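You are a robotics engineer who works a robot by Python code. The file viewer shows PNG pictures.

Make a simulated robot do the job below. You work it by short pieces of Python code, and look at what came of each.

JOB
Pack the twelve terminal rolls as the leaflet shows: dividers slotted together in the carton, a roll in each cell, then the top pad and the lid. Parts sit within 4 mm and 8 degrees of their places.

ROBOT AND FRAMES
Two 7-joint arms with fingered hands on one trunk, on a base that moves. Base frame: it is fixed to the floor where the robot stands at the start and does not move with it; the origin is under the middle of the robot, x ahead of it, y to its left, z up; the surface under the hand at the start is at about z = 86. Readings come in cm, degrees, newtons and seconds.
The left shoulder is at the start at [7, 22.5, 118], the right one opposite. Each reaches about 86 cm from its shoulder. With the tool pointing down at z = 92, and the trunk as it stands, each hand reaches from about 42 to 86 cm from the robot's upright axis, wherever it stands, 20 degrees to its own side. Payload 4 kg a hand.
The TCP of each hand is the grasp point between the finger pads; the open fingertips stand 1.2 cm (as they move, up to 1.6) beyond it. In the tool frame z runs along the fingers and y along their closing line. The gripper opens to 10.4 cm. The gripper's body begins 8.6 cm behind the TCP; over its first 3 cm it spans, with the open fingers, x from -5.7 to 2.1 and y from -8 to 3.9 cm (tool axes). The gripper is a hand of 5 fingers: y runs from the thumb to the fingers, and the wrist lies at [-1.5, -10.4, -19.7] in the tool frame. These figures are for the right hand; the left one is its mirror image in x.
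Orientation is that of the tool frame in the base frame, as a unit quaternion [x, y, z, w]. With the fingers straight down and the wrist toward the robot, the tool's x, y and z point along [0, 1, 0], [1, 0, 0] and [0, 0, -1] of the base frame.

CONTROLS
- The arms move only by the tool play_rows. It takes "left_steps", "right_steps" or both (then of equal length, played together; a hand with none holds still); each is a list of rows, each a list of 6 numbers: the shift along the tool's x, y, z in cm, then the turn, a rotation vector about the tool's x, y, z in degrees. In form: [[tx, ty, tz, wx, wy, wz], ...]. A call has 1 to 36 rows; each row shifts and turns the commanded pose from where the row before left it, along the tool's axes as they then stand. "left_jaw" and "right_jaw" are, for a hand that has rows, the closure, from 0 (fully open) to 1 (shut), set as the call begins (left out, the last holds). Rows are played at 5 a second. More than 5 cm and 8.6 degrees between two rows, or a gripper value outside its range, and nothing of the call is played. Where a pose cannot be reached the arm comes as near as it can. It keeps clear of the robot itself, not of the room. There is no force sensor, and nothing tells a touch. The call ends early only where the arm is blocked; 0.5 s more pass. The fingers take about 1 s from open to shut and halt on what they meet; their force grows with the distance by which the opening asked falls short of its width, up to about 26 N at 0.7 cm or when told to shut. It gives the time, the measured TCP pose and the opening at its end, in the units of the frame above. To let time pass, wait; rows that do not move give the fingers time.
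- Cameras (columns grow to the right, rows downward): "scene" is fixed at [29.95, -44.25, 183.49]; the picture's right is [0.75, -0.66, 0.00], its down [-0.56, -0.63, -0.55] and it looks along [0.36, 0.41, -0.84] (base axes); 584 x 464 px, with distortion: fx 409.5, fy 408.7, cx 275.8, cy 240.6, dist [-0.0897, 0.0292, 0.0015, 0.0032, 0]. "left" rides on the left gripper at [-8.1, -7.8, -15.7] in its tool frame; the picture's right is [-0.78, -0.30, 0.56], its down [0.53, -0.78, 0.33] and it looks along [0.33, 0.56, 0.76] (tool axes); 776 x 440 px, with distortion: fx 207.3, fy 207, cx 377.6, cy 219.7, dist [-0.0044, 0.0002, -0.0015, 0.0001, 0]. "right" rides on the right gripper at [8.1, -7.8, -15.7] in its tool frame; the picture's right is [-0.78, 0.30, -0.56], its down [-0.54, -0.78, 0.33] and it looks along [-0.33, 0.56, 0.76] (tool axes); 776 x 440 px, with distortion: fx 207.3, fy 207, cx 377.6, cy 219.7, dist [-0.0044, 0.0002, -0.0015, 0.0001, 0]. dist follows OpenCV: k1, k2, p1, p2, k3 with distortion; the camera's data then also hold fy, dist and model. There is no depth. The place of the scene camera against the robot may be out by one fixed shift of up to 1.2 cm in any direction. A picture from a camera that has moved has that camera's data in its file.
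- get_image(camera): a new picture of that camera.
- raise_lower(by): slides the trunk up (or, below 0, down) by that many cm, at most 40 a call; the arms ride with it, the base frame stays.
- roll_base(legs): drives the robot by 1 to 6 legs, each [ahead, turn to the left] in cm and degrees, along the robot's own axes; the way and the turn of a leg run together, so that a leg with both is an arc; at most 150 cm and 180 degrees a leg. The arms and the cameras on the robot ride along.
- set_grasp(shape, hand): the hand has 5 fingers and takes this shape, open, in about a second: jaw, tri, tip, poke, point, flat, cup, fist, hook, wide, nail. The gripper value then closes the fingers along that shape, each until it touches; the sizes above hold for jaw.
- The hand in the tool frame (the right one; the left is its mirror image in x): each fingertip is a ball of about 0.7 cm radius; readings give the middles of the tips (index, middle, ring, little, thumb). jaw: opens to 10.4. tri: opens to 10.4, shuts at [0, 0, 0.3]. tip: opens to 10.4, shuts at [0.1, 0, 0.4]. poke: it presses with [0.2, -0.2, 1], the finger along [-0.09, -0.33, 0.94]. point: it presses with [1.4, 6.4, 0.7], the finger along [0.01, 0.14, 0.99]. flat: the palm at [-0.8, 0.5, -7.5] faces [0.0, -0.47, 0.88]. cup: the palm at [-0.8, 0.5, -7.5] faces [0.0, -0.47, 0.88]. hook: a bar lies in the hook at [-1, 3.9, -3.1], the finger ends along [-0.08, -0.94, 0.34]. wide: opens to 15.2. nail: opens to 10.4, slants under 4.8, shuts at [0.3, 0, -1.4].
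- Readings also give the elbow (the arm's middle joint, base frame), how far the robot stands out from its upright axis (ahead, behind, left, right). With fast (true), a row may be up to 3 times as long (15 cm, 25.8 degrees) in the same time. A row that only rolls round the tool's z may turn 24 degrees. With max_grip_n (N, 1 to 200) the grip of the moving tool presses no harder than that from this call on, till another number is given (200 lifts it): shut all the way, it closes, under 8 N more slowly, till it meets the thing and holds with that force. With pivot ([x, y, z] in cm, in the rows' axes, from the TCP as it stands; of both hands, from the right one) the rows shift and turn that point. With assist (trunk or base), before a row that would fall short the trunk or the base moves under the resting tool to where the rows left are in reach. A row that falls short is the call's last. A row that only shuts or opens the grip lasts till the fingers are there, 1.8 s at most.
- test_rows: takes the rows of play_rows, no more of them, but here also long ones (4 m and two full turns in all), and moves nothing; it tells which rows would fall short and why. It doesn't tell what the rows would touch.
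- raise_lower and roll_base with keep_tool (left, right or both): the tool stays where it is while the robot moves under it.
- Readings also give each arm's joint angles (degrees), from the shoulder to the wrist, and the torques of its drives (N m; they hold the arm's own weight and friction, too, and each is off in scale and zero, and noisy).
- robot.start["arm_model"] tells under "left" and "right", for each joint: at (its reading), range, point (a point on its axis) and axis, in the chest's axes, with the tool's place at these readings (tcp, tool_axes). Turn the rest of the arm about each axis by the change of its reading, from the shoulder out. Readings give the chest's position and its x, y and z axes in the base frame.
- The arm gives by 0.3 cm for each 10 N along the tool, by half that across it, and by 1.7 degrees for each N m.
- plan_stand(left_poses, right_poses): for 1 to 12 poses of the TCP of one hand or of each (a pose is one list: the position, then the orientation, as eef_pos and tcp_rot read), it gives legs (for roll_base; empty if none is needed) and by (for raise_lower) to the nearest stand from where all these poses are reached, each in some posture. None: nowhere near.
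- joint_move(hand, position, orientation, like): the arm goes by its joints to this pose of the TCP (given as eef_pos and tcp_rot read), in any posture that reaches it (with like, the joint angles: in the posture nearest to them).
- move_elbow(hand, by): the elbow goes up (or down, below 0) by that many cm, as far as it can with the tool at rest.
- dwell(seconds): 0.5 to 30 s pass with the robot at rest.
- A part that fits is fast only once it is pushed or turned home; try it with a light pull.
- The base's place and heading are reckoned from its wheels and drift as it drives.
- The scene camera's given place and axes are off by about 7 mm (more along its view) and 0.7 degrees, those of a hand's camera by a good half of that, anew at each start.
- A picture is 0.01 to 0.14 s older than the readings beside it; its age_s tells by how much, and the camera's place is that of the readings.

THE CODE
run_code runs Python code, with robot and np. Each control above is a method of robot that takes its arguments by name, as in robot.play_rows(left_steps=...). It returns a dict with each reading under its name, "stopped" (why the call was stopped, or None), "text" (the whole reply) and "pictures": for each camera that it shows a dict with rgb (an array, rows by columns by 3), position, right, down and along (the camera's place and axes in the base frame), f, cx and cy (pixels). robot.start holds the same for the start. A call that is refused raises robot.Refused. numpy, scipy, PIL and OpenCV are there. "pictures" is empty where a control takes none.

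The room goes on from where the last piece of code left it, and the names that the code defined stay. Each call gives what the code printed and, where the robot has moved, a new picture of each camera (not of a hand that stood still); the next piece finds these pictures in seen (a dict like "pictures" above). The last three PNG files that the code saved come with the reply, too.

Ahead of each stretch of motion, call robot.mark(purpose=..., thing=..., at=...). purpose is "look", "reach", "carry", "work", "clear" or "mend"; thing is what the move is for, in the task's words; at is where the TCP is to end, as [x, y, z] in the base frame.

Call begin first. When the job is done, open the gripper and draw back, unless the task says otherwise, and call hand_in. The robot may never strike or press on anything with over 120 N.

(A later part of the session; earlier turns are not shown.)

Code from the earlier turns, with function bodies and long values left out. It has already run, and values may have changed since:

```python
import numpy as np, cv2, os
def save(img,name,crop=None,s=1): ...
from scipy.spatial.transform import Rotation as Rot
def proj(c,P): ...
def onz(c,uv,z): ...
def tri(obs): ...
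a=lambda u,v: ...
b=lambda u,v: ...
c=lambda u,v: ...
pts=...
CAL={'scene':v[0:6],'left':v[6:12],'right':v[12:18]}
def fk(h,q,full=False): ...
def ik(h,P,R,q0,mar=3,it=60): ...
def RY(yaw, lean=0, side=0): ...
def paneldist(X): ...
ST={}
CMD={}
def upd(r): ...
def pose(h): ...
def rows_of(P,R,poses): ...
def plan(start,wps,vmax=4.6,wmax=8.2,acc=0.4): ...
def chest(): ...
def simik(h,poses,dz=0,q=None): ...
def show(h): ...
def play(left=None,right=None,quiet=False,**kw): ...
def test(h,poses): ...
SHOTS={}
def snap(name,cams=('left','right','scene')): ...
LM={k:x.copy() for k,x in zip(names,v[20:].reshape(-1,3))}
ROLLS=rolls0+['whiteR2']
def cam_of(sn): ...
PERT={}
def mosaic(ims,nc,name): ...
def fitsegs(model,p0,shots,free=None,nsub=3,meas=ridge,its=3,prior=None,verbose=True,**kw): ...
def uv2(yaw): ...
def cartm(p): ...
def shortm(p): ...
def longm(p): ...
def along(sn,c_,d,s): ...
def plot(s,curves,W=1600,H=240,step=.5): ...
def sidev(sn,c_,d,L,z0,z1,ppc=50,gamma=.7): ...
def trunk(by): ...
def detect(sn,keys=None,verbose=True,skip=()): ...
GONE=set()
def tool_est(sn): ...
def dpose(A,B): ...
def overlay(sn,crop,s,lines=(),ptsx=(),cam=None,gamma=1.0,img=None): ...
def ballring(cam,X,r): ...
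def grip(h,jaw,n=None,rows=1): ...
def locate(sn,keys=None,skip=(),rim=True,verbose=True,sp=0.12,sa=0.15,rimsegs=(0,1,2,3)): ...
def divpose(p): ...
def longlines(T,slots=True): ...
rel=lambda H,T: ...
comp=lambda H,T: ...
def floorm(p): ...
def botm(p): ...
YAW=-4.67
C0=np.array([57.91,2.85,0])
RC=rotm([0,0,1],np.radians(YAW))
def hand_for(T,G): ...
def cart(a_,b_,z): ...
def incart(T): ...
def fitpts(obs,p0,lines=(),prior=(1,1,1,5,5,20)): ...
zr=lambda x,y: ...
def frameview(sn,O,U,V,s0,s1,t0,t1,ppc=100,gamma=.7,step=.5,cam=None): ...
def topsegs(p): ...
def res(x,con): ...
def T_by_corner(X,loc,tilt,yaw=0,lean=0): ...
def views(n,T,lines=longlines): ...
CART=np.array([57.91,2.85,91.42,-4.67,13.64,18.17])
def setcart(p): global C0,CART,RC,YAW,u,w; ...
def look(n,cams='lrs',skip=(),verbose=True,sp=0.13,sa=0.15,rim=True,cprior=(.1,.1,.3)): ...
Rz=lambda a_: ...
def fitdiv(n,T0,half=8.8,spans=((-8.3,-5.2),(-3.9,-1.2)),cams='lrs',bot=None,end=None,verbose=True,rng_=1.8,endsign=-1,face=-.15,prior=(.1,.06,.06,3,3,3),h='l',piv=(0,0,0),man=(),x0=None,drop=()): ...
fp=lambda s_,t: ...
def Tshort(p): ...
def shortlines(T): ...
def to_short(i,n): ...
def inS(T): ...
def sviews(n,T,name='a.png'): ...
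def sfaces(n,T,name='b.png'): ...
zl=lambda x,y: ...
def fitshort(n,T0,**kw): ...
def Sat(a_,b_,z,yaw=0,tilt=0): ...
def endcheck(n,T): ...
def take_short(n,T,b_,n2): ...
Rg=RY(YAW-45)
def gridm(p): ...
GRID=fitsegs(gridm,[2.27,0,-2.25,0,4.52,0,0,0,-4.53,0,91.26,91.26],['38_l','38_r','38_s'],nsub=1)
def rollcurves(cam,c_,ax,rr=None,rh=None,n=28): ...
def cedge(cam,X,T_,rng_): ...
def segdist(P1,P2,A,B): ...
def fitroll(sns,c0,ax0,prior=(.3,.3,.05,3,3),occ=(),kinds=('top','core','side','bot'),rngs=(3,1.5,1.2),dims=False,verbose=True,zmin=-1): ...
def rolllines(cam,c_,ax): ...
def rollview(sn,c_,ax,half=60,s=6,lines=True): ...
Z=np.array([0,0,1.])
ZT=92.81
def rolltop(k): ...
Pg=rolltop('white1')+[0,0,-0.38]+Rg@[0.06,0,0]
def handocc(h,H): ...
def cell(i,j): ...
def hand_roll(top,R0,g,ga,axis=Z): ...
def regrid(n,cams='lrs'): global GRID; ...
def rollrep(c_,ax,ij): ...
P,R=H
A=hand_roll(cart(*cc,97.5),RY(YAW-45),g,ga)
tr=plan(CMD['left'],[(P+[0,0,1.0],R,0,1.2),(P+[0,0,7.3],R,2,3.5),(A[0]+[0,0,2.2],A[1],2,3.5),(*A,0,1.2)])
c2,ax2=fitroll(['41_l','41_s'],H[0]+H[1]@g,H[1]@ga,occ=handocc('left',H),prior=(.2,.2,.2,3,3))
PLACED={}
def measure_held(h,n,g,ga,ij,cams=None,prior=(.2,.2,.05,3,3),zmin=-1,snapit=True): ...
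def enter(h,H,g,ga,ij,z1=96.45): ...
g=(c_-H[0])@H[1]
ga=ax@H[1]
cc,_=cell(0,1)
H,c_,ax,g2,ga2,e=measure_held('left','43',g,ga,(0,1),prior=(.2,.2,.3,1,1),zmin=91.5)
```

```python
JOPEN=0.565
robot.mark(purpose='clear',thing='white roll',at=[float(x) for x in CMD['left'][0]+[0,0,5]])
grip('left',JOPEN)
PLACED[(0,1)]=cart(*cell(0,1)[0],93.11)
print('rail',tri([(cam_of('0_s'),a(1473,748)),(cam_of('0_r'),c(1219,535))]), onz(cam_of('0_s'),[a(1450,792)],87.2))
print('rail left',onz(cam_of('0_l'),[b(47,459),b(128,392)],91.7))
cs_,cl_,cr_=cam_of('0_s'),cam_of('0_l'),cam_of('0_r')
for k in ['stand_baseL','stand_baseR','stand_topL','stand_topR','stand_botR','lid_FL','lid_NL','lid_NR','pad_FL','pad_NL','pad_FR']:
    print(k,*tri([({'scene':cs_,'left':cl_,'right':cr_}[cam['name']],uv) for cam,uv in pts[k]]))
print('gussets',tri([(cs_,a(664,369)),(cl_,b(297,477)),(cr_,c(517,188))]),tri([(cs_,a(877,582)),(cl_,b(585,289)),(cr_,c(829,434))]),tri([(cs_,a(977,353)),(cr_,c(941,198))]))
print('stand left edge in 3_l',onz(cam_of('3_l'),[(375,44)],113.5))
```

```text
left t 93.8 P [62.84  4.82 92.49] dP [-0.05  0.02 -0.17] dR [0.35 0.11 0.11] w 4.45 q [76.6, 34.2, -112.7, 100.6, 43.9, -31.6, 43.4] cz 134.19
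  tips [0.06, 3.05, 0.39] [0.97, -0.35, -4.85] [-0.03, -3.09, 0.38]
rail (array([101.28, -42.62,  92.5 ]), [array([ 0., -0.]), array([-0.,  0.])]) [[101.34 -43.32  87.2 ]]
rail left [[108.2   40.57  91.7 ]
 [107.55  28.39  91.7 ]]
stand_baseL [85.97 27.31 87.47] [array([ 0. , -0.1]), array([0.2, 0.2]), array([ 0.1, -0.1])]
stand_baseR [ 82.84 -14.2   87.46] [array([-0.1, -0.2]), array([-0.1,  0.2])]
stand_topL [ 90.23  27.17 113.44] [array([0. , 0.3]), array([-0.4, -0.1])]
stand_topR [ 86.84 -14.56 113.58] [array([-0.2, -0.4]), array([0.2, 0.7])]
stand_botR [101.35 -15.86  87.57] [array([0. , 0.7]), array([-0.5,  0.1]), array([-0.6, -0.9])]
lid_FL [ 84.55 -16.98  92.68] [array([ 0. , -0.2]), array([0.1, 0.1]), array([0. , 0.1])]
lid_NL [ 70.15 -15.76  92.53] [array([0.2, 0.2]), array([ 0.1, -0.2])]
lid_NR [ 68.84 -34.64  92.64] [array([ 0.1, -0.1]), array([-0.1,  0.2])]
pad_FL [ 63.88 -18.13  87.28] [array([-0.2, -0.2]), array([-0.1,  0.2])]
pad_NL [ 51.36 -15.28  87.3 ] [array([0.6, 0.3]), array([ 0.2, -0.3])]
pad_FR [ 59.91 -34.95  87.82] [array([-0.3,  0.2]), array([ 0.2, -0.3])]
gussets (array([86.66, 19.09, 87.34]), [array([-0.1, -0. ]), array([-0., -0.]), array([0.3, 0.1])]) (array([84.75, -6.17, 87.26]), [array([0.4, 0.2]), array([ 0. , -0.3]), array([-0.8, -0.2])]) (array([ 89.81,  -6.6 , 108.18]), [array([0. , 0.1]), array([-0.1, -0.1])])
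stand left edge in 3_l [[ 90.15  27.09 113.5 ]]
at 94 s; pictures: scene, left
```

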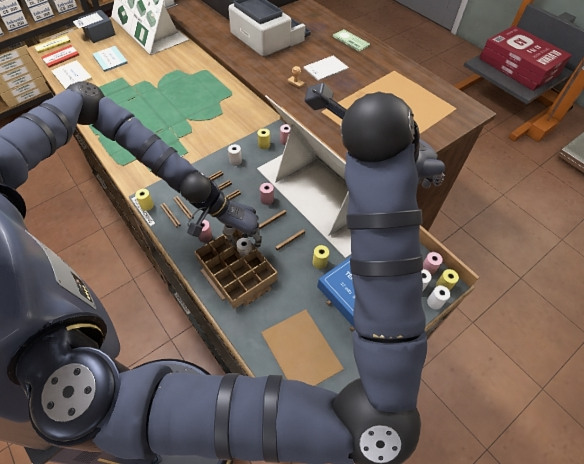

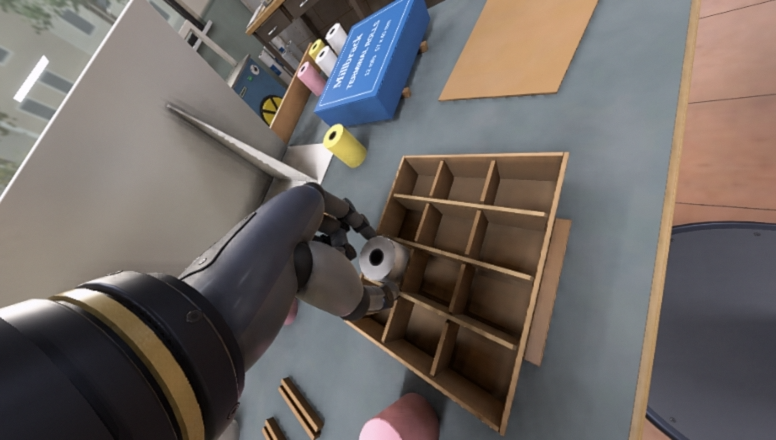

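```python
TLp=np.array([90.2,27.15,113.5]);TRp=np.array([86.84,-14.56,113.55]);BRp=np.array([101.35,-15.8,87.5])
eu=(TRp-TLp)/np.linalg.norm(TRp-TLp); ev=BRp-TRp; ev-=eu*(ev@eu); ev/=np.linalg.norm(ev)
ut,wt=uv2(-4.65)
def handspheres(h,op=5.8):
    t=op/2+.75; d=t-3.55
    caps=[((0,t,.38),(-.5,t+.7,-1.3),.72,.9),((-.5,t+.7,-1.3),(-1.1,4.6+d*.6,-3.3),.9,1.0),((-1.1,4.6+d*.6,-3.3),(-1.7,3.6,-7),1.0,1.2),
      ((0,-t,.3),(0,-t-.9,-1.9),.78,1.0),((0,-t-.9,-1.9),(0,-4.6-d*.4,-5),1.0,1.5),((0,-4.6-d*.4,-5),(0,-3,-8.5),1.5,2.0),
      ((.6,3.4,-7.2),(.7,3.0,-3.6),1.1,1.0),((.7,3.0,-3.6),(.9,-.4,-4.6),1.,.8),((2.6,3.2,-7.4),(2.6,2.6,-4),1.1,1.),((2.6,2.6,-4),(2.5,-.7,-5.5),1,.8),((4.6,2.6,-7.8),(4.5,2.0,-4.9),1.1,1.),((4.5,2,-4.9),(3.7,-.9,-6),1,.8),
      ((-.8,2.5,-8),(0,-5,-12.9),1.6,2.2),((1.8,2.5,-8),(1.5,-5,-12.9),1.7,2.6),((4.2,2,-8.3),(3,-5,-12.9),1.6,2.4),
      ((1.5,-5,-12.9),(1.5,-10.4,-19.7),3.3,4.5),((-8.6,-8.5,-16.9),(-3,-8.5,-17.5),2.5,1.3)]
    o=np.array([np.r_[np.array(A)*(1-s)+np.array(B)*s,r1+(r2-r1)*s] for A,B,r1,r2 in caps for s in np.linspace(0,1,4)])
    if h=='right': o[:,0]*=-1
    return o
def boxd(X,c_,half,yaw=-4.65):
    q=abs((X-c_)@Rz(yaw))-half; return np.linalg.norm(np.maximum(q,0),axis=1)+np.minimum(q.max(1),0)
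def cyld(X,top):
    q=np.c_[np.linalg.norm(X[:,:2]-top[:2],axis=1)-2,X[:,2]-top[2]]; return np.linalg.norm(np.maximum(q,0),axis=1)+np.minimum(q.max(1),0)
def gussd(X,p0):
    q=(X-p0); a_=q@ut; b_=q@wt; z=q[:,2]; d=np.maximum((-a_*20.9+z*5.1)/21.5,(a_-17.3+z*.585)/1.16); return np.hypot(np.maximum(d,0),b_)
LIDC=np.array([76.7,-25.75,90.0])
def obst(X,tops,lid=True):
    D={'table':X[:,2]-87.2,'panel':paneldist(X)-.2,'gusset':np.minimum(gussd(X,np.array([86.66,19.09,87.3])),gussd(X,np.array([84.75,-6.17,87.3]))),
       'rail':boxd(X,np.array([104.7,-1,89.8]),np.array([.8,42,2.7])),'carton':boxd(X,cart(0,0,89.3),np.array([6.97,9.24,2.12]))}
    if lid: D['lid']=boxd(X,LIDC,np.array([7.3,9.6,2.65]))
    for k,t in tops.items(): D[str(k)]=cyld(X,t)
    return D
def clear(h,P,R,tops,op=5.8,q=None,cz=None,lid=True):
    s=handspheres(h,op); X=P+s[:,:3]@R.T; r=s[:,3]
    if q is not None:
        o,_=chest(); Ps=fk(h,q,True)[2]+[o[0],o[1],cz]
        Xa=np.vstack([np.linspace(Ps[5],Ps[3],8),np.linspace(Ps[3],Ps[1],6)]); X=np.vstack([X,Xa]); r=np.r_[r,np.linspace(4.2,5.2,8),np.full(6,5.5)]
    D={k:(d-r).min() for k,d in obst(X,tops,lid).items()}; k=min(D,key=D.get); return round(D[k],2),k
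def RG(h,yaw,side=0,lean=0):
    # side>0: the wrist leans toward the little finger's side (camera up)
    return RY(yaw,lean,-side if h=='left' else side)
print(RG('left',0,30)@[1.5,-10.4,-19.7],RG('right',0,30)@[-1.5,-10.4,-19.7])
QN={'left':np.array([70,45,-100,70,70,-40,20.]),'right':np.array([80,45,-80,70,-90,60,-120.])}
def reachk(h,P,R,cz,q0=None):
    o,_=chest(); return ik(h,P-[o[0],o[1],cz],R,QN[h] if q0 is None else q0,mar=3,it=40)
def wristd(h,P,R,cz):
    o,_=chest(); sx=1 if h=='left' else -1; return np.linalg.norm(P+R@[1.5*sx,-10.4,-19.7]-[o[0]+6.98,o[1]+22.5*sx,cz])
ORDER=[('whiteL','left',(0,0)),('whiteR2','right',(0,2)),('whiteR','right',(0,3)),('yel_near','left',(1,0)),('yelL','left',(1,1)),('yelR','right',(1,3)),('yel_mid','right',(1,2)),('pink1','left',(2,0)),('pinkL','left',(2,2)),('pink2','left',(2,1)),('pinkR','right',(2,3))]
def search(k,h,ij,tops,placed,cz,n=5,wmax=63.3):
    out=[]; pc={}
    for side in range(-50,61,5):
        for lean in (0,4,8):
            dz=-0.38-2.7*np.sin(np.radians(lean))
            pl=max((clear(h,cart(*cell(*ij)[0],93.11+dz),RG(h,YAW+y,side,lean),placed,4.5)+(y,) for y in (-135,-45,45,135) if abs(y)<100 or (y<0)==(h=='left')),key=lambda t:min(t[0],.2)-abs(t[2])*1e-4)
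            if pl[0]<-0.35: continue
            for yaw in range(-130,131,10):
                R=RG(h,yaw,side,lean); P=rolltop(k)+[0,0,dz]; wd=wristd(h,P,R,cz)
                if wd>wmax: continue
                cl=clear(h,P,R,tops)
                if cl[0]<0.5: continue
                out.append((abs(side)+lean*3-4*min(cl[0],2)-10*min(pl[0],.2),yaw,side,lean,round(wd,1),cl,pl))
    out.sort(key=lambda t:t[0]); return out[:n]
tops={k:rolltop(k) for k in ROLLS if k not in GONE}; placed=dict(PLACED)
for k,h,ij in ORDER:
    tops.pop(k); print(k)
    for o_ in search(k,h,ij,tops,placed,113,4): print('   ',[float(x) for x in o_[1:5]],float(o_[5][0]),o_[5][1],'| place',float(o_[6][0]),o_[6][1:])
    placed[ij]=cart(*cell(*ij)[0],93.11)
```

```text
[-10.4   11.15  16.31] [-10.4  -11.15  16.31]
whiteL
    [-60.0, 0.0, 0.0, 63.1] 4.13 table | place 0.21 ('carton', 45)
    [-50.0, 0.0, 0.0, 61.2] 4.13 table | place 0.21 ('carton', 45)
    [-40.0, 0.0, 0.0, 59.5] 4.13 table | place 0.21 ('carton', 45)
    [-30.0, 0.0, 0.0, 57.9] 4.13 table | place 0.21 ('carton', 45)
whiteR2
    [-40.0, 0.0, 0.0, 62.4] 1.49 yelR | place 0.21 ('carton', -45)
    [-50.0, 0.0, 0.0, 63.2] 1.4 whiteR | place 0.21 ('carton', -45)
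    [-30.0, 0.0, 0.0, 61.9] 0.81 yelR | place 0.21 ('carton', -45)
    [-40.0, 5.0, 0.0, 61.5] 1.58 yelR | place 0.21 ('carton', -45)
whiteR
    [-30.0, 0.0, 0.0, 61.3] 0.57 yelR | place 0.21 ('carton', -45)
    [-20.0, 0.0, 0.0, 61.0] 0.5 pinkR | place 0.21 ('carton', -45)
    [-30.0, -5.0, 0.0, 62.0] 0.6 yelR | place 0.21 ('carton', -45)
    [-20.0, 5.0, 0.0, 60.6] 0.58 pinkR | place 0.21 ('carton', -45)
yel_near
    [-130.0, 0.0, 0.0, 45.4] 4.13 table | place 0.21 ('(0, 1)', -45)
    [-120.0, 0.0, 0.0, 44.9] 4.13 table | place 0.21 ('(0, 1)', -45)
    [-110.0, 0.0, 0.0, 44.2] 4.13 table | place 0.21 ('(0, 1)', -45)
    [-100.0, 0.0, 0.0, 43.3] 4.13 table | place 0.21 ('(0, 1)', -45)
yelL
    [30.0, 25.0, 0.0, 62.8] 1.28 panel | place 0.22 ('(0, 0)', 45)
    [30.0, 30.0, 0.0, 62.5] 2.75 panel | place 0.22 ('(0, 0)', 45)
    [-30.0, -25.0, 0.0, 63.3] 0.78 pinkL | place 0.18 ('(0, 2)', -45)
    [20.0, 15.0, 4.0, 63.2] 1.8 panel | place -0.16 ('carton', -45)
yelR
    [-50.0, 30.0, 0.0, 62.5] 1.45 rail | place 0.26 ('carton', -45)
    [-60.0, 30.0, 0.0, 62.3] 1.2 pinkR | place 0.26 ('carton', -45)
    [-40.0, 30.0, 0.0, 63.3] 1.0 rail | place 0.26 ('carton', -45)
    [-70.0, 30.0, 0.0, 62.7] 0.61 pinkR | place 0.26 ('carton', -45)
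yel_mid
    [-50.0, 0.0, 0.0, 52.2] 2.06 lid | place 0.21 ('carton', 135)
    [-40.0, 0.0, 0.0, 50.6] 2.64 lid | place 0.21 ('carton', 135)
    [-30.0, 0.0, 0.0, 49.3] 3.26 lid | place 0.21 ('carton', 135)
    [-20.0, 0.0, 0.0, 48.3] 3.45 lid | place 0.21 ('carton', 135)
pink1
    [-40.0, 0.0, 0.0, 31.1] 2.16 carton | place 0.21 ('(1, 1)', -45)
    [-30.0, 0.0, 0.0, 29.8] 2.66 carton | place 0.21 ('(1, 1)', -45)
    [-20.0, 0.0, 0.0, 28.8] 3.23 carton | place 0.21 ('(1, 1)', -45)
    [-10.0, 0.0, 0.0, 28.1] 3.87 carton | place 0.21 ('(1, 1)', -45)
pinkL
    [60.0, 60.0, 0.0, 62.7] 1.27 panel | place -0.25 ('carton', 45)
    [70.0, 60.0, 0.0, 62.6] 0.73 panel | place -0.25 ('carton', 45)
    [60.0, 55.0, 4.0, 62.8] 0.81 panel | place -0.12 ('carton', 45)
    [50.0, 60.0, 4.0, 63.3] 1.79 rail | place -0.31 ('carton', 45)
pink2
    [-90.0, 0.0, 0.0, 61.7] 3.96 panel | place 0.21 ('carton', -135)
    [-80.0, 0.0, 0.0, 59.8] 4.13 table | place 0.21 ('carton', -135)
    [-70.0, 0.0, 0.0, 58.0] 4.13 table | place 0.21 ('carton', -135)
    [-60.0, 0.0, 0.0, 56.2] 3.89 gusset | place 0.21 ('carton', -135)
pinkR
    [-70.0, 30.0, 0.0, 63.3] 1.85 rail | place 0.26 ('carton', -45)
    [-60.0, 30.0, 0.0, 62.7] 1.27 rail | place 0.26 ('carton', -45)
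    [-50.0, 30.0, 0.0, 62.6] 0.75 rail | place 0.26 ('carton', -45)
    [-80.0, 35.0, 0.0, 63.2] 2.44 rail | place 0.27 ('(1, 3)', -45)
at 94 s; pictures: none, as the robot has not moved
```

```python
def shoulder(h,hd,cz,bx=13.3):
    sx=1 if h=='left' else -1; return np.array([bx,-.1,cz])+Rz(hd)@[6.98,22.5*sx,0]
for hd in(-10,-15,-20,-25,-30):
    out=[]
    for side in range(0,46,5):
        for lean in(0,3):
            for yaw in range(-60,100,5):
                R=RG('left',yaw,side,lean); P=rolltop('pinkL')+[0,0,-.38-2.7*np.sin(np.radians(lean))]; Wp=P+R@[1.5,-10.4,-19.7]; sh=shoulder('left',hd,112); wd=np.linalg.norm(Wp-sh)
                if wd>63.2: continue
                cl=clear('left',P,R,{}); fa=(paneldist(np.linspace(Wp,sh,12))-5).min()
                if min(cl[0],fa)>1.0: out.append((side+lean*2-2*min(cl[0],3),yaw,side,lean,round(float(wd),1),float(cl[0]),cl[1],round(float(fa),1)))
    out.sort(); print(hd,[o_[1:] for o_ in out[:3]])
q=np.array(ST['left_joint angles'])
for cz in(113,116,120):
    print('cz',cz)
    for nm,h,P,R in [('whiteL','left',rolltop('whiteL'),RG('left',-40)),('c00','left',cart(4.5,6.8,92.7),RG('left',-50)),('yel_near','left',rolltop('yel_near'),RG('left',-50)),('c10','left',cart(0,6.8,92.7),RG('left',-50)),('yelL','left',rolltop('yelL'),RG('left',30,30)),('c11','left',cart(0,2.3,92.7),RG('left',-50,30)),('c11b','left',cart(0,2.3,92.7),RG('left',40,30)),('pink1','left',rolltop('pink1'),RG('left',-40)),('c20','left',cart(-4.5,6.8,92.7),RG('left',-50)),
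        ('wR2','right',rolltop('whiteR2'),RG('right',-40)),('wR','right',rolltop('whiteR'),RG('right',-28)),('c02','right',cart(4.5,-2.3,92.7),RG('right',40)),('c02b','right',cart(4.5,-2.3,92.7),RG('right',-50)),('yelR','right',rolltop('yelR'),RG('right',-55,30)),('c13','right',cart(0,-6.8,92.7),RG('right',40,30)),('c13b','right',cart(0,-6.8,92.7),RG('right',-50,30)),('c23','right',cart(-4.5,-6.8,92.7),RG('right',40,32))]:
        qq,e=reachk(h,P-[0,0,.3],R,cz,np.array(ST[h+'_joint angles'])); print('  ',nm,round(e,2),qq.round(0),'wd',wristd(h,P,R,cz).round(1))
```

```text
-10 [(35, 45, 0, 62.9, 1.12, 'panel', 8.6)]
-15 [(35, 45, 0, 61.5, 1.12, 'panel', 8.6)]
-20 [(35, 45, 0, 60.2, 1.12, 'panel', 8.6)]
-25 [(35, 45, 0, 59.2, 1.12, 'panel', 8.6)]
-30 [(35, 45, 0, 58.3, 1.12, 'panel', 8.6)]
cz 113
   whiteL 0.01 [  97.   44. -109.   51.  127.  -54.  -44.] wd 59.5
   c00 0.0 [ 108.   46. -114.  115.   82.  -40.   24.] wd 37.7
   yel_near 0.0 [ 122.  103. -119.  119.  106.  -65.  -35.] wd 35.8
   c10 0.0 [ 107.   50. -111.  125.   75.  -44.   32.] wd 33.2
   yelL 0.01 [ 88.  31. -98.  34.  98. -38.  42.] wd 62.5
   c11 0.0 [  99.   48. -109.  109.  120.  -36.    4.] wd 40.3
   c11b 0.0 [  69.   30.  -81.  135.   29. -112.  139.] wd 28.0
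   pink1 0.0 [ 108.   65. -112.  129.   74.  -48.   32.] wd 31.1
   c20 0.0 [ 105.   55. -109.  134.   70.  -48.   38.] wd 28.7
   wR2 0.0 [  82.   25.  -66.   34. -138.   71. -130.] wd 62.4
   wR 0.0 [  81.   25.  -66.   42. -136.   70. -135.] wd 61.2
   c02 0.0 [  71.   29.  -70.  114. -125.   77. -140.] wd 38.3
   c02b 0.0 [  97.    5.  -99.   97. -108.  110.  -42.] wd 45.5
   yelR 0.0 [  77.   26.  -57.   35. -141.   54. -105.] wd 62.3
   c13 0.0 [  55.   44.  -55.  117.  -99.   63. -149.] wd 37.0
   c13b 0.0 [  89.   21.  -99.  132. -134.  111.  -14.] wd 29.8
   c23 0.0 [  52.   48.  -55.  125. -101.   61. -143.] wd 33.0
cz 116
   whiteL 0.01 [  94.   43. -108.   51.  128.  -51.  -45.] wd 59.6
   c00 0.01 [ 104.   45. -115.  115.   77.  -38.   27.] wd 37.9
   yel_near 0.0 [ 120.  102. -122.  119.  105.  -59.  -38.] wd 36.0
   c10 0.0 [ 103.   50. -112.  124.   69.  -42.   34.] wd 33.4
   yelL 0.01 [ 85.  30. -97.  31.  99. -35.  40.] wd 62.7
   c11 0.0 [  95.   47. -110.  108.  119.  -33.    2.] wd 40.7
   c11b 0.02 [  57.   29.  -76.  134.   18. -112.  131.] wd 28.6
   pink1 0.0 [ 103.   64. -113.  129.   67.  -45.   34.] wd 31.3
   c20 0.0 [ 100.   54. -110.  134.   63.  -46.   40.] wd 28.9
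   wR2 0.0 [  80.   25.  -66.   34. -139.   68. -129.] wd 62.5
   wR 0.01 [  79.   25.  -66.   41. -137.   67. -134.] wd 61.3
   c02 0.0 [  68.   29.  -72.  114. -129.   74. -140.] wd 38.5
   c02b 0.0 [  92.    5.  -99.   96. -112.  110.  -41.] wd 45.6
   yelR 0.0 [  75.   25.  -57.   33. -142.   50. -104.] wd 62.6
   c13 0.0 [  52.   45.  -57.  116. -101.   59. -151.] wd 37.4
   c13b 0.0 [  84.   21. -100.  131. -141.  112.  -15.] wd 30.3
   c23 0.0 [  49.   48.  -58.  124. -104.   57. -145.] wd 33.5
cz 120
   whiteL 0.01 [  89.   42. -107.   49.  128.  -48.  -48.] wd 59.9
   c00 0.0 [  99.   44. -116.  113.   70.  -35.   30.] wd 38.5
   yel_near 0.0 [ 117.  101. -127.  117.  104.  -52.  -41.] wd 36.6
   c10 0.01 [  96.   49. -113.  123.   61.  -40.   37.] wd 34.1
   yelL 0.0 [ 81.  27. -95.  26. 102. -32.  34.] wd 63.3
   c11 0.0 [  91.   46. -112.  106.  118.  -30.   -2.] wd 41.6
   c11b 0.0 [  50.   30.  -77.  132.   10. -108.  129.] wd 29.8
   pink1 0.0 [  96.   63. -114.  127.   59.  -42.   37.] wd 32.0
   c20 0.0 [  94.   54. -112.  132.   54.  -44.   43.] wd 29.7
   wR2 0.01 [  77.   24.  -67.   31. -140.   63. -128.] wd 62.8
   wR 0.02 [  75.   24.  -67.   39. -138.   63. -133.] wd 61.7
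   c02 0.01 [  64.   30.  -74.  112. -133.   71. -140.] wd 39.0
   c02b 0.0 [  86.    5. -100.   95. -119.  109.  -41.] wd 46.1
   yelR 0.01 [  72.   23.  -57.   27. -142.   45. -104.] wd 63.1
   c13 0.0 [  49.   45.  -60.  114. -103.   55. -154.] wd 38.4
   c13b 0.01 [  75.   22. -101.  128. -151.  111.  -18.] wd 31.5
   c23 0.0 [  46.   48.  -61.  122. -107.   52. -148.] wd 34.6
at 94 s; pictures: none, as the robot has not moved
```

```python
def gpose(k,h,yaw,side=0,lean=0):
    R=RG(h,yaw,side,lean); ball=np.array([0,-.05,.35])
    return rolltop(k)+[0,0,-0.72-2.5*np.sin(np.radians(lean))]-R@ball,R
P,R=CMD['left']; GL=gpose('whiteL','left',-35); GR=gpose('whiteR2','right',-40)
CMD['right']=tool_est('43_r')
tl=plan(CMD['left'],[(P+[0,0,1.8],R,0,1.3),(P+[0,0,6],R,2.5,3.5),(GL[0]+[0,0,5.5],GL[1])])
trr=plan(CMD['right'],[(GR[0]+[0,0,24],GR[1])],vmax=3.4,wmax=6)
print(len(tl),len(trr),simik('left',tl),simik('right',trr))
print(robot.test_rows(left_steps=rows_of(*CMD['left'],tl))['text'][:80],'|',test('right',trr)[:80])
robot.mark(purpose='reach',thing='white rolls',at=[float(x) for x in GL[0]])
play(left=tl,right=trr)
snap('44',('left','right'))
r=upd(robot.raise_lower(by=-18,keep_tool='left')); print(r['stopped'])
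CMD['right']=(CMD['right'][0]-[0,0,18],CMD['right'][1]); show('left'); show('right')
r=upd(robot.set_grasp(shape='tip',hand='right')); print(ST['right_fingertips'])
snap('45')
```

```text
12 11 (array([  77.13,   39.57, -100.  ,   43.65,  124.67,  -40.99,  -47.79]), np.float64(0.02), np.float64(25.7)) (array([  85.41,   25.1 ,  -66.87,   33.64, -137.18,   72.46, -131.46]), np.float64(0.01), np.float64(14.9))
every row is in reach
left fingertips at the last pose, as now bent (base frame) | every row is in reach
right fingertips at the last pose, as now bent (base frame
left t 96.7 P [82.97 34.73 97.86] dP [-0.04  0.01 -0.08] dR [ 0.05  0.15 -0.23] w 4.49 q [73.6, 38.7, -93.3, 41.6, 119.9, -42.6, -48.4] cz 135.14
right t 96.7 P [ 90.55 -39.04 116.38] dP [ 0.19 -0.04 -0.06] dR [ 0.01  0.26 -0.1 ] w 10.37 q [84.4, 24.4, -65.8, 32.5, -138.2, 71.6, -131.7] cz 135.14
None
left t 100.0 P [83.14 34.69 97.96] dP [ 0.13 -0.03  0.02] dR [ 0.15 -0.05 -0.23] w 4.49 q [93.4, 45.8, -96.7, 54.8, 113.2, -55.4, -32.7] cz 117.4
right t 100.0 P [ 90.36 -39.08  98.43] dP [ 0.   -0.08 -0.01] dR [-0.05  0.1  -0.1 ] w 10.37 q [84.1, 24.6, -65.5, 32.8, -138.5, 71.6, -131.5] cz 117.4
[[0.14, 5.78, 0.35], [-0.91, -0.28, -4.47], [-2.49, -0.65, -5.28], [-3.75, -0.89, -5.72], [0.01, -5.92, 0.22]]
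at 101 s; pictures: scene, right, left
```

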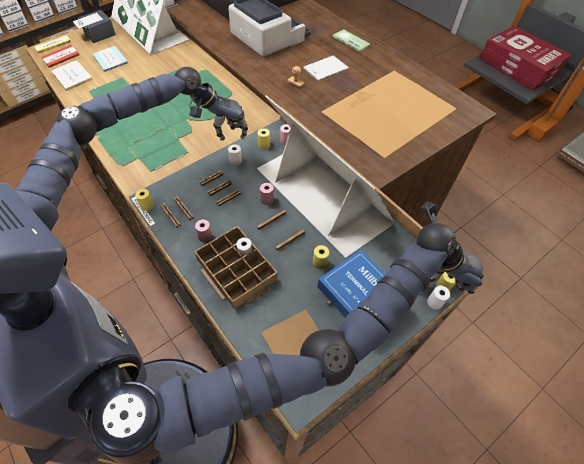

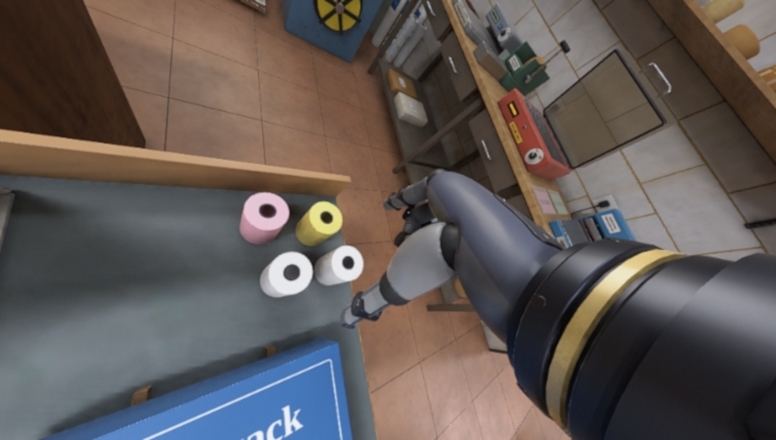

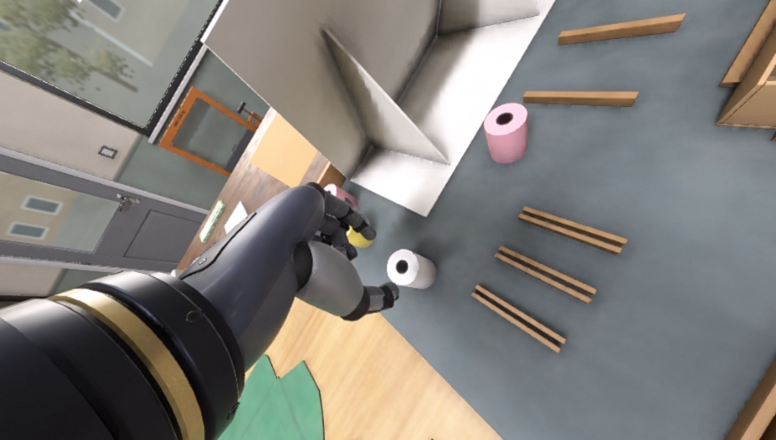

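```python
names=['upd','pose','show','plan','play','grip','trunk','test','RY','RG','gpose','snap','look','locate','cam_of','tool_est','dpose','hand_for','cart','incart','cell','hand_roll','fitroll','rollrep','rollview','handocc','measure_held','enter','clear','rolltop']
look('45')
for h,k,G in (('left','whiteL',GL),('right','whiteR2',GR)):
    sn='45_'+h[0]; H=tool_est(sn); print(h,'est-cmd',dpose(H,CMD[h]),'read-cmd',dpose(pose(h),CMD[h]),'cmd',CMD[h][0],'G',G[0])
    c_,ax=fitroll([sn],rolltop(k),Z,prior=(.3,.3,.02,.3,.3)); print(c_,rolltop(k))
```

```text
 look 45 carton [57.99  2.9  -4.64] {'45_l': (2, 0.01, 0, 0), '45_r': (3, 0.05, 0, 0), '45_s': (8, 0.05, 19, 0.04)}
left est-cmd [-0.1  -0.01  0.06  0.2  -0.11 -0.36] read-cmd [ 0.17  0.03 -0.06  0.1   0.05 -0.23] cmd [83.01 34.72 97.94] G [83.01 34.72 92.44]
  roll dx [ 0.02  0.01  0.   -0.08 -0.11] sd [0.01 0.01 0.02 0.16 0.2 ] {'ltop': (28, 0.14), 'lcore': (12, 0.03), 'lside': (18, 0.15), 'lbot': (10, 0.07)}
[82.99 34.76 92.81] [82.97 34.75 92.81]
right est-cmd [-0.04  0.31 -0.02  0.05  0.21 -0.02] read-cmd [ 0.01 -0.08 -0.06 -0.05  0.1  -0.1 ] cmd [ 90.36 -39.    98.44] G [ 90.36 -39.    92.44]
  roll dx [-0.01  0.11  0.21 -0.07  0.1 ] sd [0.01 0.03 0.06 0.2  0.16] {'rtop': (27, 0.07), 'rcore': (12, 0.14), 'rside': (18, 0.09), 'rbot': (9, 0.08)}
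[ 90.3  -38.86  93.02] [ 90.32 -38.97  92.81]
at 101 s; pictures: none, as the robot has not moved
```

```python
ims=[]
for h,k in (('left','whiteL'),('right','whiteR2')):
    sn='45_'+h[0]; H=tool_est(sn); cam=cam_of(sn); tp=np.array(ST[h+'_fingertips'])
    L=[ballring(cam,H[0]+H[1]@tp[i],0.72) for i in (0,4)]+rolllines(cam,rolltop(k),Z)
    q=proj(cam,H[0]+H[1]@np.array([0,0,3.]))[0].astype(int)
    ims.append(overlay(sn,(q[0]-110,q[1]-100,q[0]+110,q[1]+100),4,L,gamma=.8))
    print(h,tp[[0,4]],CAL[h],PERT[sn])
mosaic(ims,2,'a.png')
save(SHOTS['45_s']['rgb'],'b.png',s=2)
mosaic([SHOTS['45_l']['rgb'],SHOTS['45_r']['rgb']],1,'c.png')
print({k:v for k,v in LM.items()})
```

```text
left [[ 0.06  3.05  0.39]
 [-0.03 -3.09  0.38]] [ 0.09 -0.19 -0.1  -0.44  0.5   0.16] [-0.08  0.01 -0.19  0.03 -0.    0.04]
right [[ 0.14  5.78  0.35]
 [ 0.01 -5.92  0.22]] [ 0.06  0.4  -0.18 -0.09  0.65 -0.36] [-0.27  0.04 -0.22  0.01 -0.09 -0.09]
{'white1': array([70.19, 13.81, 92.85]), 'pink2': array([80.04, 15.65, 92.85]), 'pink1': array([58.01, 17.26, 92.86]), 'yel_mid': array([ 76.41, -10.53,  92.85]), 'yel_near': array([51.41, 38.36, 92.85]), 'whiteL': array([82.97, 34.75, 92.87]), 'yelL': array([94.75, 34.3 , 92.85]), 'pinkL': array([101.58,  30.88,  92.85]), 'pinkR': array([ 97.1 , -31.67,  92.86]), 'yelR': array([ 95.9 , -37.64,  92.84]), 'whiteR': array([ 90.7 , -32.85,  92.86]), 'cart_FL': array([65.65, 11.69, 91.66]), 'cart_FR': array([64.29, -6.5 , 91.53]), 'cart_NR': array([50.68, -5.55, 91.34]), 'cart_NL': array([52.12, 12.9 , 90.91]), 'stand_baseL': array([86.13, 27.66, 87.74]), 'stand_baseR': array([ 83.1 , -13.77,  87.74]), 'stand_topL': array([ 90.28,  27.47, 113.59]), 'stand_topR': array([ 86.82, -14.09, 113.89]), 'stand_botR': array([101.38, -15.31,  88.  ]), 'pad_FL': array([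 64.19, -17.63,  87.71]), 'pad_NL': array([ 51.81, -14.78,  87.7 ]), 'pad_FR': array([ 60.38, -34.37,  87.74]), 'lid_FL': array([ 84.7 , -16.46,  93.09]), 'lid_NL': array([ 70.45, -15.3 ,  92.85]), 'lid_NR': array([ 69.08, -34.  ,  93.07]), 'whiteR2': array([ 90.32, -38.97,  92.86])}
at 101 s; pictures: a.png, b.png, c.png
```

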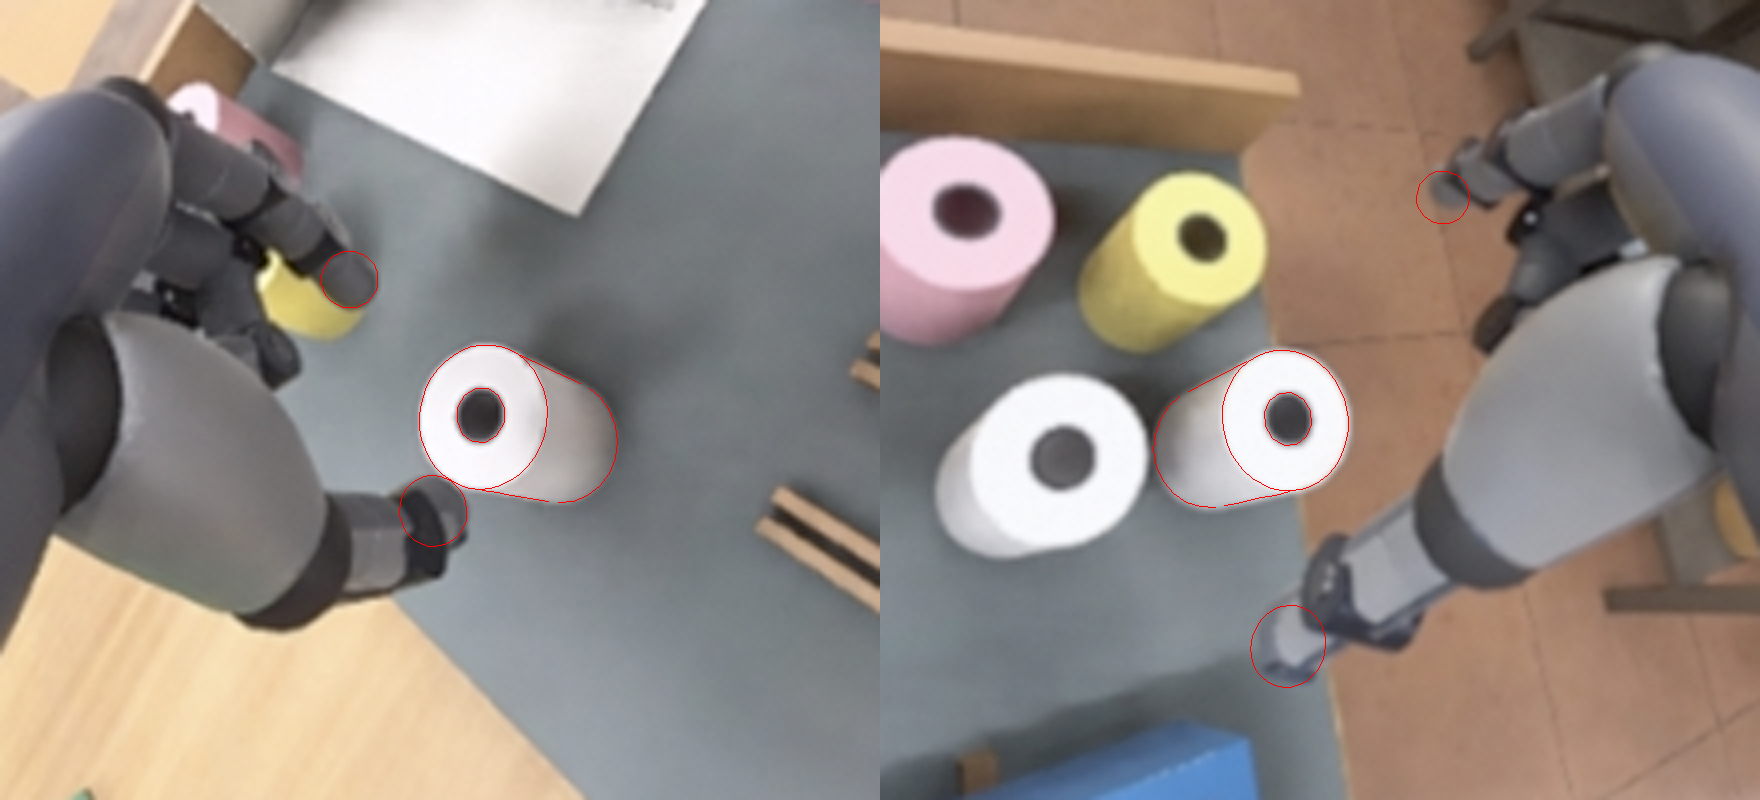

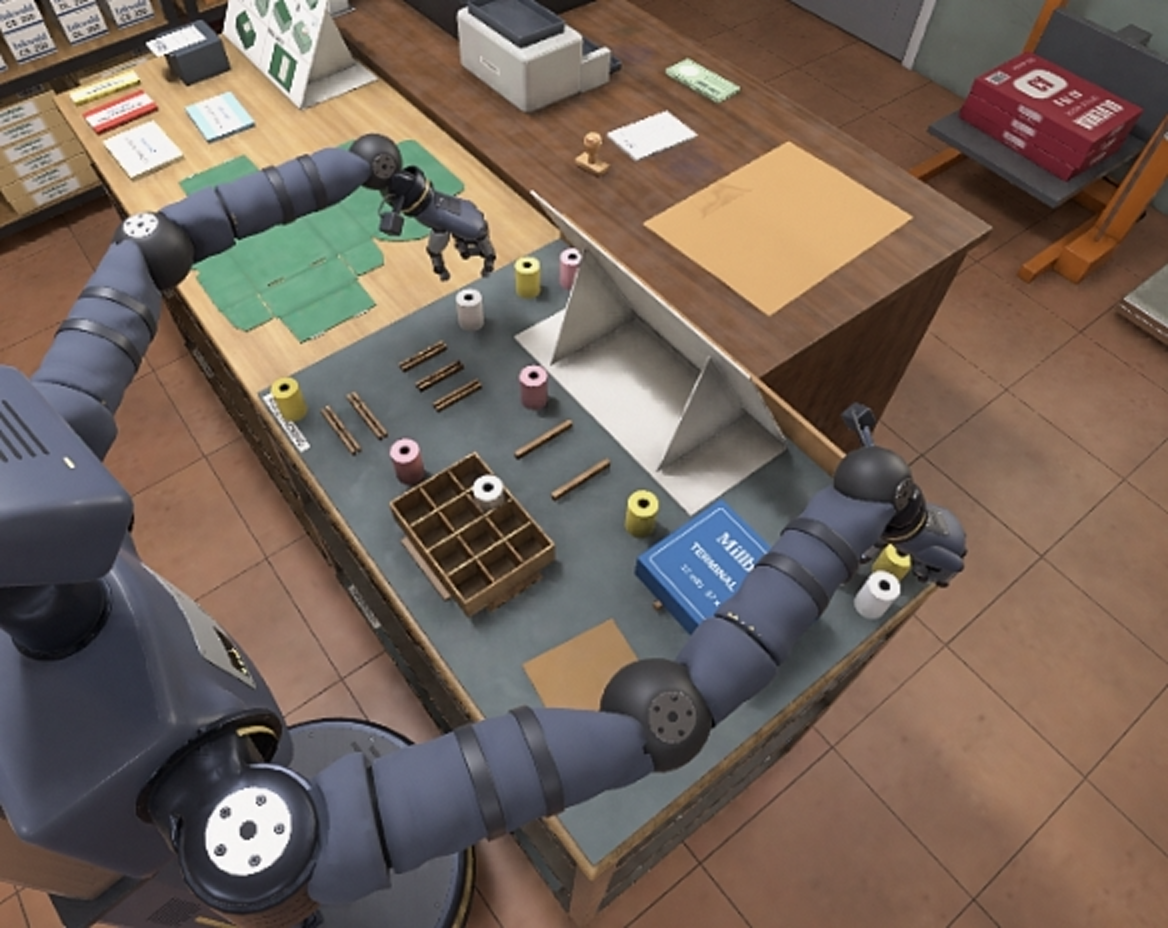

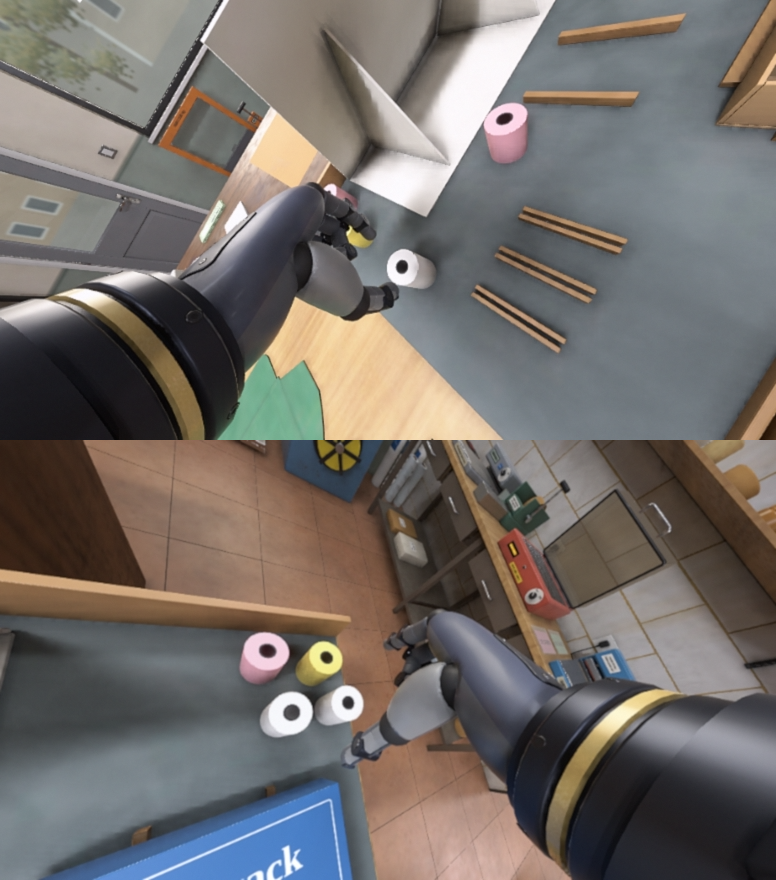

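```python
for k in ('whiteR2','whiteR','yelR','pinkR'):
    c_,ax=fitroll(['45_r'],rolltop(k),Z,prior=(.5,.5,.5,.3,.3)); print(k,c_,rolltop(k))
c_,ax=fitroll(['45_l'],rolltop('whiteL'),Z,prior=(.5,.5,.5,.3,.3)); print(c_)
print(ST['right_joint angles'],ST['left_joint angles'],ST['chest position'])
print(GL,GR)
```

```text
roll dx [-0.02  0.13  0.24 -0.1   0.09] sd [0.01 0.03 0.06 0.2  0.16] {'rtop': (27, 0.06), 'rcore': (12, 0.14), 'rside': (18, 0.1), 'rbot': (9, 0.07)}
whiteR2 [ 90.3  -38.84  93.05] [ 90.32 -38.97  92.81]
  roll dx [-0.03  0.07  0.27  0.09  0.04] sd [0.01 0.01 0.05 0.14 0.14] {'rtop': (28, 0.08), 'rcore': (12, 0.06), 'rside': (18, 0.09), 'rbot': (11, 0.05)}
whiteR [ 90.67 -32.78  93.08] [ 90.7  -32.85  92.81]
  roll dx [-0.02  0.07  0.13  0.24  0.01] sd [0.02 0.03 0.06 0.21 0.18] {'rtop': (28, 0.07), 'rcore': (12, 0.16), 'rside': (17, 0.11), 'rbot': (11, 0.14)}
yelR [ 95.88 -37.58  92.94] [ 95.9  -37.64  92.81]
  roll dx [-0.04  0.03  0.17  0.21  0.03] sd [0.02 0.01 0.05 0.14 0.17] {'rtop': (28, 0.06), 'rcore': (12, 0.13), 'rside': (18, 0.14), 'rbot': (9, 0.09)}
pinkR [ 97.05 -31.65  92.98] [ 97.1  -31.67  92.81]
  roll dx [ 0.02  0.01  0.01 -0.08 -0.12] sd [0.03 0.01 0.06 0.16 0.22] {'ltop': (28, 0.13), 'lcore': (12, 0.03), 'lside': (18, 0.15), 'lbot': (10, 0.07)}
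[82.99 34.76 92.82]
[84.0, 24.6, -65.5, 32.9, -138.5, 71.6, -131.5] [93.4, 45.8, -96.7, 54.8, 113.2, -55.4, -32.7] [12.91, -0.09, 117.4]
(array([83.01, 34.72, 92.44]), array([[ 0.57,  0.82,  0.  ],
       [ 0.82, -0.57,  0.  ],
       [ 0.  ,  0.  , -1.  ]])) (array([ 90.36, -39.  ,  92.44]), array([[ 0.64,  0.77,  0.  ],
       [ 0.77, -0.64,  0.  ],
       [ 0.  ,  0.  , -1.  ]]))
at 101 s; pictures: none, as the robot has not moved
```

```python
GL=(np.array([83.09,34.72,92.44]),GL[1]); GR=(np.array([90.37,-39.14,92.6]),GR[1])
robot.mark(purpose='reach',thing='white rolls',at=GR[0].round(1).tolist())
pl=plan(CMD['left'],[(GL[0]+[0,0,2.2],GL[1],0.5,2.0),(*GL,0,1.2)]); pr=plan(CMD['right'],[(GR[0]+[0,0,2.2],GR[1],0.5,1.6),(*GR,0,1.2)])
print(len(pl),len(pr))
play(left=pl,right=pr,left_jaw=0.46,right_jaw=0.46)
snap('46'); 
ims=[]
look('46',skip=('whiteL','whiteR2'))
for h,k in (('left','whiteL'),('right','whiteR2')):
    sn='46_'+h[0]; H=tool_est(sn); cam=cam_of(sn); tp=np.array(ST[h+'_fingertips'])
    c_,ax=fitroll([sn],rolltop(k),Z,prior=(.4,.4,.4,.3,.3),occ=handocc(h,H)); print(h,dpose(H,CMD[h]),'roll in tool',(c_-H[0])@H[1],tp[[0,4]])
    L=[ballring(cam,H[0]+H[1]@tp[i],0.72) for i in (0,4)]+rolllines(cam,c_,ax)
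    q=proj(cam,H[0]+H[1]@np.array([0,0,1.]))[0].astype(int)
    ims.append(overlay(sn,(q[0]-70,q[1]-70,q[0]+70,q[1]+70),6,L,gamma=.8))
mosaic(ims,2,'a.png')
```

```text
4 5
left t 102.6 P [83.05 34.76 92.4 ] dP [-0.04  0.04 -0.04] dR [ 0.15 -0.05 -0.23] w 5.54 q [86.9, 45.0, -95.0, 53.1, 113.1, -51.0, -35.7] cz 117.39
right t 102.6 P [ 90.46 -39.19  92.36] dP [ 0.09 -0.05 -0.24] dR [ 0.01  0.26 -0.1 ] w 5.57 q [79.3, 23.8, -66.8, 30.5, -138.7, 65.5, -129.6] cz 117.39
 look 46 carton [57.99  2.9  -4.63] {'46_l': (0, 0, 0, 0), '46_r': (2, 0.01, 0, 0), '46_s': (6, 0.06, 19, 0.01)}
  roll dx [ 0.06  0.01 -0.07 -0.29 -0.06] sd [0.04 0.01 0.06 0.2  0.22] {'ltop': (18, 0.41), 'lcore': (12, 0.13), 'lside': (10, 0.11), 'lbot': (11, 0.06)}
left [ 0.02  0.04  0.05  0.18 -0.05 -0.32] roll in tool [-0.05 -0.07 -0.25] [[-0.05  3.54  0.34]
 [ 0.   -3.57  0.29]]
  roll dx [ 0.07 -0.    0.11  0.27  0.11] sd [0.01 0.04 0.05 0.24 0.18] {'rtop': (19, 0.14), 'rcore': (12, 0.12), 'rside': (11, 0.12), 'rbot': (6, 0.12)}
right [-0.02  0.24 -0.19  0.13  0.2  -0.03] roll in tool [-0.03  0.07 -0.51] [[ 0.07  3.59  0.41]
 [ 0.05 -3.69  0.28]]
at 103 s; pictures: scene, right, left, a.png
```

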